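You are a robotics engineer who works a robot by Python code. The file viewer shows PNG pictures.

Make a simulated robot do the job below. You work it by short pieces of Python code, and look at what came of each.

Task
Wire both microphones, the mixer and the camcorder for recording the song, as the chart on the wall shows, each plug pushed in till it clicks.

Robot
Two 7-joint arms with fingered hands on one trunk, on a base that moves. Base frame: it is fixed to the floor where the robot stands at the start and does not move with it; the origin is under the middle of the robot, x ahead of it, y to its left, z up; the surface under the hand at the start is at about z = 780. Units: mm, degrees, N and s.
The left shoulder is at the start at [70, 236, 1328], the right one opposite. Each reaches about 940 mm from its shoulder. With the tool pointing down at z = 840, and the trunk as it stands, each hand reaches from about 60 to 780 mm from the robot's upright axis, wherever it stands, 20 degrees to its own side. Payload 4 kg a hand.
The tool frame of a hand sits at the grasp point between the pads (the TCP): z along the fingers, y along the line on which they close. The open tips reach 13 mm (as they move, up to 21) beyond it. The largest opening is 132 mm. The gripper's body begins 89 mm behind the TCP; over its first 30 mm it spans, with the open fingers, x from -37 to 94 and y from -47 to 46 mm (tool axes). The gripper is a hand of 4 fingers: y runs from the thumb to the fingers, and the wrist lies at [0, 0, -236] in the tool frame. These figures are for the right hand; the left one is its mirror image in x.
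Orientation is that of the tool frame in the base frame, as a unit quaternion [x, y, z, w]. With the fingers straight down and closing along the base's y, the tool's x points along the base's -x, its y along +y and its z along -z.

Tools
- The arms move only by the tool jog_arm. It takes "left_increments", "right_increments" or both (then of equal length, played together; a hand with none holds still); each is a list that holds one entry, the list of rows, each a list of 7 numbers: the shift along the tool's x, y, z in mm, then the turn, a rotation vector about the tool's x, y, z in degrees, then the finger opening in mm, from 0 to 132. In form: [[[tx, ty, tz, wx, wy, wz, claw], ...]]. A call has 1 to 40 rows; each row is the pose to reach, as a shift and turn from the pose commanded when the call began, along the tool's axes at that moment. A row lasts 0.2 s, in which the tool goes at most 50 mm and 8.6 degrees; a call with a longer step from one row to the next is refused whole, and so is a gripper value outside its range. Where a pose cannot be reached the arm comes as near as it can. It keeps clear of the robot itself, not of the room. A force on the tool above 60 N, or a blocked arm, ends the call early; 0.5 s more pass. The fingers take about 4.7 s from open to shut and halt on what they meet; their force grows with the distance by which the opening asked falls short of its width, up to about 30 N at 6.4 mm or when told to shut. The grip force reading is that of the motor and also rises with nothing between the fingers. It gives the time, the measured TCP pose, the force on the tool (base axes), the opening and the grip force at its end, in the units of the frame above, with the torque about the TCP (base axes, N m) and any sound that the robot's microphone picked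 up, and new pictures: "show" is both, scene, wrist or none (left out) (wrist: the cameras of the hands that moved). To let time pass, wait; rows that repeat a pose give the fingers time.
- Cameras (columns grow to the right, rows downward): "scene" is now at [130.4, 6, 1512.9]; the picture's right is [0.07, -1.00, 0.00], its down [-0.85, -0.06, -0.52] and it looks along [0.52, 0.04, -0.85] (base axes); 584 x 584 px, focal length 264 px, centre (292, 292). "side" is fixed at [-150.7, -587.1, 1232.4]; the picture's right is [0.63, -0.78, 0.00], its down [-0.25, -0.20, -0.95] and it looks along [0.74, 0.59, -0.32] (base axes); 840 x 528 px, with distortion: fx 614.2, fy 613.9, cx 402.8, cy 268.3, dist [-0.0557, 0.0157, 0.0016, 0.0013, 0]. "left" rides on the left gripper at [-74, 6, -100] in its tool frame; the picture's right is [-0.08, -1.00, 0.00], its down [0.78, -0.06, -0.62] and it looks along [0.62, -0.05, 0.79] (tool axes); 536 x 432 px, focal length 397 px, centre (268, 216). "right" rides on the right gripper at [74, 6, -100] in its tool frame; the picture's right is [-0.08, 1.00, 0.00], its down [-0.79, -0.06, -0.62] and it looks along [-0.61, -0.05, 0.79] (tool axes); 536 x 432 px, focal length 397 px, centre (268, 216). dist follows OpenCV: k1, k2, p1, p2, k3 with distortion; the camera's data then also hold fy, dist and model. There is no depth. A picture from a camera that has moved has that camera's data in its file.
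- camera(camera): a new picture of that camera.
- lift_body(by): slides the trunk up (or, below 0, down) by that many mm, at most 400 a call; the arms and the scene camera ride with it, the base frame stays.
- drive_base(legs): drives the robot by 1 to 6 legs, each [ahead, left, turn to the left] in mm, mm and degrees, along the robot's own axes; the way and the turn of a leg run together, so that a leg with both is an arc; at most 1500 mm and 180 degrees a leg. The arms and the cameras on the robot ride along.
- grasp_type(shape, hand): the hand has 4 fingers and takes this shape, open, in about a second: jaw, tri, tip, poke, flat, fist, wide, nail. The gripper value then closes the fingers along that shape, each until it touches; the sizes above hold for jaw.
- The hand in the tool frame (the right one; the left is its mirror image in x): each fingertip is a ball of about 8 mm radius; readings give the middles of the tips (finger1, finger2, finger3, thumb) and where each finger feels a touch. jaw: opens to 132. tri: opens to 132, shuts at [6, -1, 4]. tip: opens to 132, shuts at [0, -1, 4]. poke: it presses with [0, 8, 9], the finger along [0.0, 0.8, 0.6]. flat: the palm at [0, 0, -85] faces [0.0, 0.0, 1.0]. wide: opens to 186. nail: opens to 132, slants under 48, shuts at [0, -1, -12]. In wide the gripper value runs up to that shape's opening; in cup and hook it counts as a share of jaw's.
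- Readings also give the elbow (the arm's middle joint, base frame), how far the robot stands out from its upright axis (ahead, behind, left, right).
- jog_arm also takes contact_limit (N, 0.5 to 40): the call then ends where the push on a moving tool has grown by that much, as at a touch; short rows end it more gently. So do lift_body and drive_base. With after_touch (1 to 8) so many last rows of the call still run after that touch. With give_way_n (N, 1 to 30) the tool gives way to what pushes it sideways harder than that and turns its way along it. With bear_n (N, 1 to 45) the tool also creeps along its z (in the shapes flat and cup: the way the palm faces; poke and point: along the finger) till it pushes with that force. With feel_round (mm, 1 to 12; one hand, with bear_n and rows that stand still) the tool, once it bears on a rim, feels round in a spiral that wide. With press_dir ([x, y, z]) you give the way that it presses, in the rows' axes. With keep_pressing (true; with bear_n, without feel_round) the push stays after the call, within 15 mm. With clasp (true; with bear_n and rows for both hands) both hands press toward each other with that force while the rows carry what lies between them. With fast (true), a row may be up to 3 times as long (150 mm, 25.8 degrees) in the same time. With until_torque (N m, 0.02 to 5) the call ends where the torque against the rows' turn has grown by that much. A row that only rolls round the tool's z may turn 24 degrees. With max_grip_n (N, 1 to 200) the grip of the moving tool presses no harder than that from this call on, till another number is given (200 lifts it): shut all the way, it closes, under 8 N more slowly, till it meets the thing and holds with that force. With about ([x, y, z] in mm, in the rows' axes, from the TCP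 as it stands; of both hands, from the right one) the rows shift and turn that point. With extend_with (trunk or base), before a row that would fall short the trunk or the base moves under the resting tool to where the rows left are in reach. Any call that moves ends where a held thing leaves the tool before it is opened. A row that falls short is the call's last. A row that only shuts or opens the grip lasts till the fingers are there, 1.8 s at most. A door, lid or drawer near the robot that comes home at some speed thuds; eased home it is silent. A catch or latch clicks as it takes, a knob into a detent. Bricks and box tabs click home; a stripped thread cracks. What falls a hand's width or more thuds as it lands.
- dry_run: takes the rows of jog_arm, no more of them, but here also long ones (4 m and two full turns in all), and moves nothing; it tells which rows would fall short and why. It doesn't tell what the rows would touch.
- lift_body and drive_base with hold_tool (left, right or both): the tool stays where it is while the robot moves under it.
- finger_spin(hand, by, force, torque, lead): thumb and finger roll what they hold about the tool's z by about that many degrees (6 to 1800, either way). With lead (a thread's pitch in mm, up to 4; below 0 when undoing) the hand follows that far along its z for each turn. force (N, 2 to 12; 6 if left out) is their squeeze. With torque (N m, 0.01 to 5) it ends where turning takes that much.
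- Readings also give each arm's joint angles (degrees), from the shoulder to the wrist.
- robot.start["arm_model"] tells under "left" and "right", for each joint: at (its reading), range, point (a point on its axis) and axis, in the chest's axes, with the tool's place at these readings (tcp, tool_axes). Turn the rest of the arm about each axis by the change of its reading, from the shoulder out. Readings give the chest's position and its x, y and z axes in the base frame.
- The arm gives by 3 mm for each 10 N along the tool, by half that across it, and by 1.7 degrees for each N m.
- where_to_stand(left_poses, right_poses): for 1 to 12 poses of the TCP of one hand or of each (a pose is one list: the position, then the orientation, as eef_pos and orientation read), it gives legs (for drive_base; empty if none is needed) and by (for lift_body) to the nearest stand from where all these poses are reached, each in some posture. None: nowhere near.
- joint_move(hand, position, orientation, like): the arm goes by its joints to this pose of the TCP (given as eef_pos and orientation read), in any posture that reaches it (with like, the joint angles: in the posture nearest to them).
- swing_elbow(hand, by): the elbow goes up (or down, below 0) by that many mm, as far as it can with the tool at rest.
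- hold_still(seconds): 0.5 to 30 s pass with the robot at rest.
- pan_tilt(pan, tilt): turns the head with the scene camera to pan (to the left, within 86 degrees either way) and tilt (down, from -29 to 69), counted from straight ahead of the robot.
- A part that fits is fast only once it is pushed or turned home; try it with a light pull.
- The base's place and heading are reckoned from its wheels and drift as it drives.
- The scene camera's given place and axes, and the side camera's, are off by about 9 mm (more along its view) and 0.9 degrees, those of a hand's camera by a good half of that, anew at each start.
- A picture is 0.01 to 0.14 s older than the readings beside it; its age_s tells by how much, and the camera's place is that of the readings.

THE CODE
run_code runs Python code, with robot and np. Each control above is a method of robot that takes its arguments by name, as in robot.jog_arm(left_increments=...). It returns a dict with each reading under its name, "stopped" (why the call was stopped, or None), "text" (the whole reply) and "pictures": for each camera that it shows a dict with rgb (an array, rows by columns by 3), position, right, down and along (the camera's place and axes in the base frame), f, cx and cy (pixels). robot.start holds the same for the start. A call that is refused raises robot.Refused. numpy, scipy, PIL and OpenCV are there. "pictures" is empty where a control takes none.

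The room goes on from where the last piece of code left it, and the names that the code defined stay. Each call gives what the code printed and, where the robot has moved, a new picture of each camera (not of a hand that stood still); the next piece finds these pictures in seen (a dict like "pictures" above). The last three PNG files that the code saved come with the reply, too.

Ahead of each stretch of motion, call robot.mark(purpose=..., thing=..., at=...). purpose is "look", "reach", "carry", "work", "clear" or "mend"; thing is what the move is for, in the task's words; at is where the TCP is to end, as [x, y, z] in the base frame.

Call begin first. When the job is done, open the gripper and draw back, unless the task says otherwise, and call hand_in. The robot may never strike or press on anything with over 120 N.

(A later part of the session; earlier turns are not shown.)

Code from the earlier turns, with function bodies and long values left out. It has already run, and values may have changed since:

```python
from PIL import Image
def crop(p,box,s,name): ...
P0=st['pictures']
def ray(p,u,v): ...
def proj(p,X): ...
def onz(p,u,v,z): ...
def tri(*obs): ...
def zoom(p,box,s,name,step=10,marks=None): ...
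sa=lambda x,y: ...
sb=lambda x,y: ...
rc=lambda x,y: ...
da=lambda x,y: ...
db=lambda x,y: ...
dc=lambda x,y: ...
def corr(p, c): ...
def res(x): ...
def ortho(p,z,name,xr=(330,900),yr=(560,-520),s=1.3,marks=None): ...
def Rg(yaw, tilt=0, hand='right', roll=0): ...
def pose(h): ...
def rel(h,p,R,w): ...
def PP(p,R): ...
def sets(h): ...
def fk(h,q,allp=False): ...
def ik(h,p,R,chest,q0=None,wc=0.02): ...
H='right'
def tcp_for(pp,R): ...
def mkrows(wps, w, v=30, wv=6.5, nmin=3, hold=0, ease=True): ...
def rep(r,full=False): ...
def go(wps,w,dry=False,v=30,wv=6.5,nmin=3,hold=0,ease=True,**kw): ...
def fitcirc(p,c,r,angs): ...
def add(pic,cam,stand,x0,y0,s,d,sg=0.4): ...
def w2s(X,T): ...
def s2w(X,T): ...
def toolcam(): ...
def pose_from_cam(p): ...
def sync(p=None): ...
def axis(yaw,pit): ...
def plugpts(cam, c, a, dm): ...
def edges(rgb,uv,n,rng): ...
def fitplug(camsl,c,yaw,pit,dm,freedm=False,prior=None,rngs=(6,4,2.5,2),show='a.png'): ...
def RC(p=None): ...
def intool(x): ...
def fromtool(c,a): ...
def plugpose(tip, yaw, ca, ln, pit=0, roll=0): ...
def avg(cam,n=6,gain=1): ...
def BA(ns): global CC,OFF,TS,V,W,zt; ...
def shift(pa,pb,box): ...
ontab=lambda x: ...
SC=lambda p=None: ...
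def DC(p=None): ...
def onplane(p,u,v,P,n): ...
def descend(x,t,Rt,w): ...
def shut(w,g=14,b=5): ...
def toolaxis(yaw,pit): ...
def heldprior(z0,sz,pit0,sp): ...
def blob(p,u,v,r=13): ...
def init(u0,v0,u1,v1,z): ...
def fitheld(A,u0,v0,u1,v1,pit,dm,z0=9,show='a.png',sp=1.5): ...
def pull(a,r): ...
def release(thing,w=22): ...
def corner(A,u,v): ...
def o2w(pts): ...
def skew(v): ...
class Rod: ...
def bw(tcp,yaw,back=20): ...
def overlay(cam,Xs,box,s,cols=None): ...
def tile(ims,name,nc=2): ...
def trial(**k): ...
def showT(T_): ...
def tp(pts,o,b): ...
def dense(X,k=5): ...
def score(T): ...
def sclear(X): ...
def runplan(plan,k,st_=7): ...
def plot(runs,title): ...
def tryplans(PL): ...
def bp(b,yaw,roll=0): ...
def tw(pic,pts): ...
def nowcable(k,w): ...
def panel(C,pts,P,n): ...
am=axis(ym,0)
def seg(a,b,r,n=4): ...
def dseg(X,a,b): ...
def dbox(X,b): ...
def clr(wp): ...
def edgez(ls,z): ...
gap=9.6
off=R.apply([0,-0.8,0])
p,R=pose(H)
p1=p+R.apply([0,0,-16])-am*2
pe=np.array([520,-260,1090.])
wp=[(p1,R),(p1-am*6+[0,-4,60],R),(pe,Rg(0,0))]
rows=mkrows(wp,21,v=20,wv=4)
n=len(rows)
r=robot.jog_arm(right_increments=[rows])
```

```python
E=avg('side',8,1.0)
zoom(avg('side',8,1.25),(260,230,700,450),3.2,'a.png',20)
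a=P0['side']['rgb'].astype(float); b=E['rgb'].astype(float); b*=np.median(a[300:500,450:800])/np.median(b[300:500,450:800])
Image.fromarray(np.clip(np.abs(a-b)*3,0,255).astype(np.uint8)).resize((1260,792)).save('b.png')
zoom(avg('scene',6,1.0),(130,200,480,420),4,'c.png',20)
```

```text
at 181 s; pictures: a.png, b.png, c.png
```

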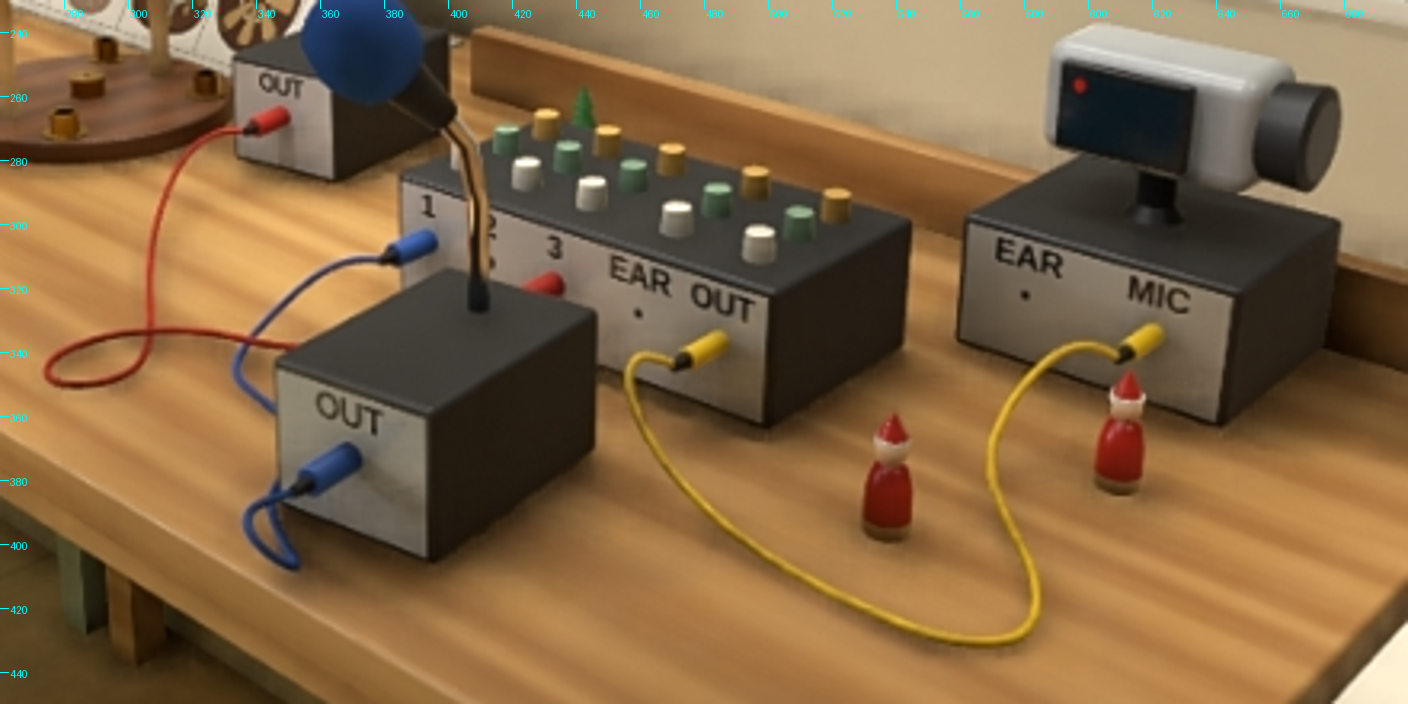

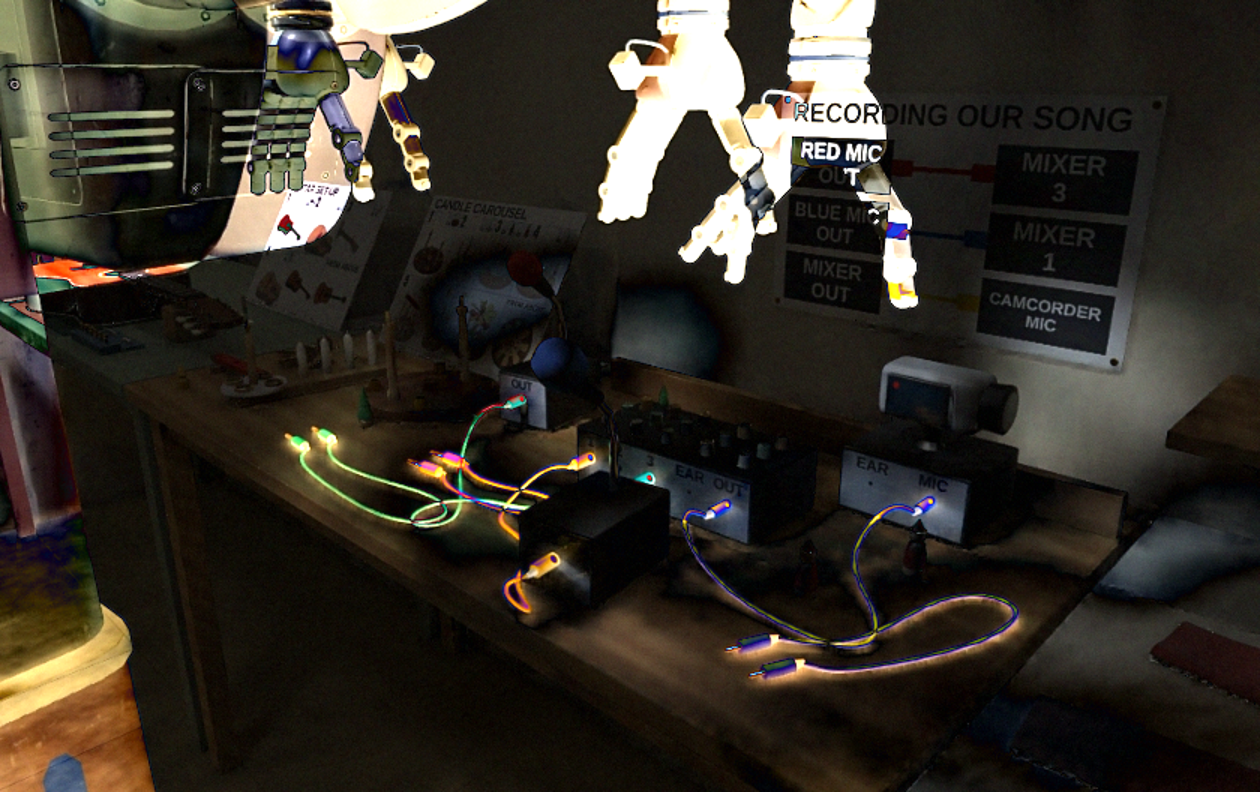

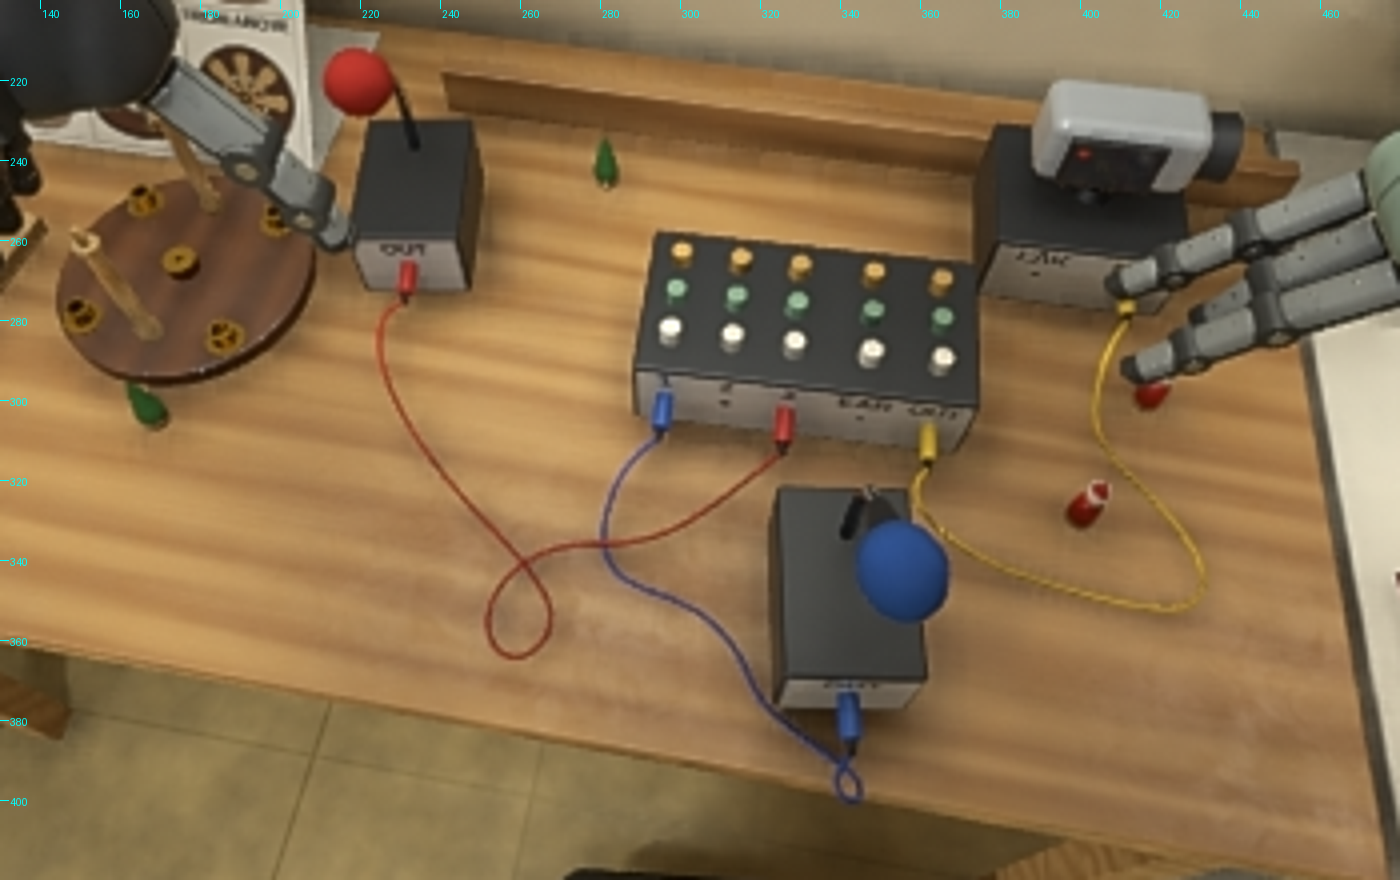

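Request:
hand_in()

```text
Handed in.
```

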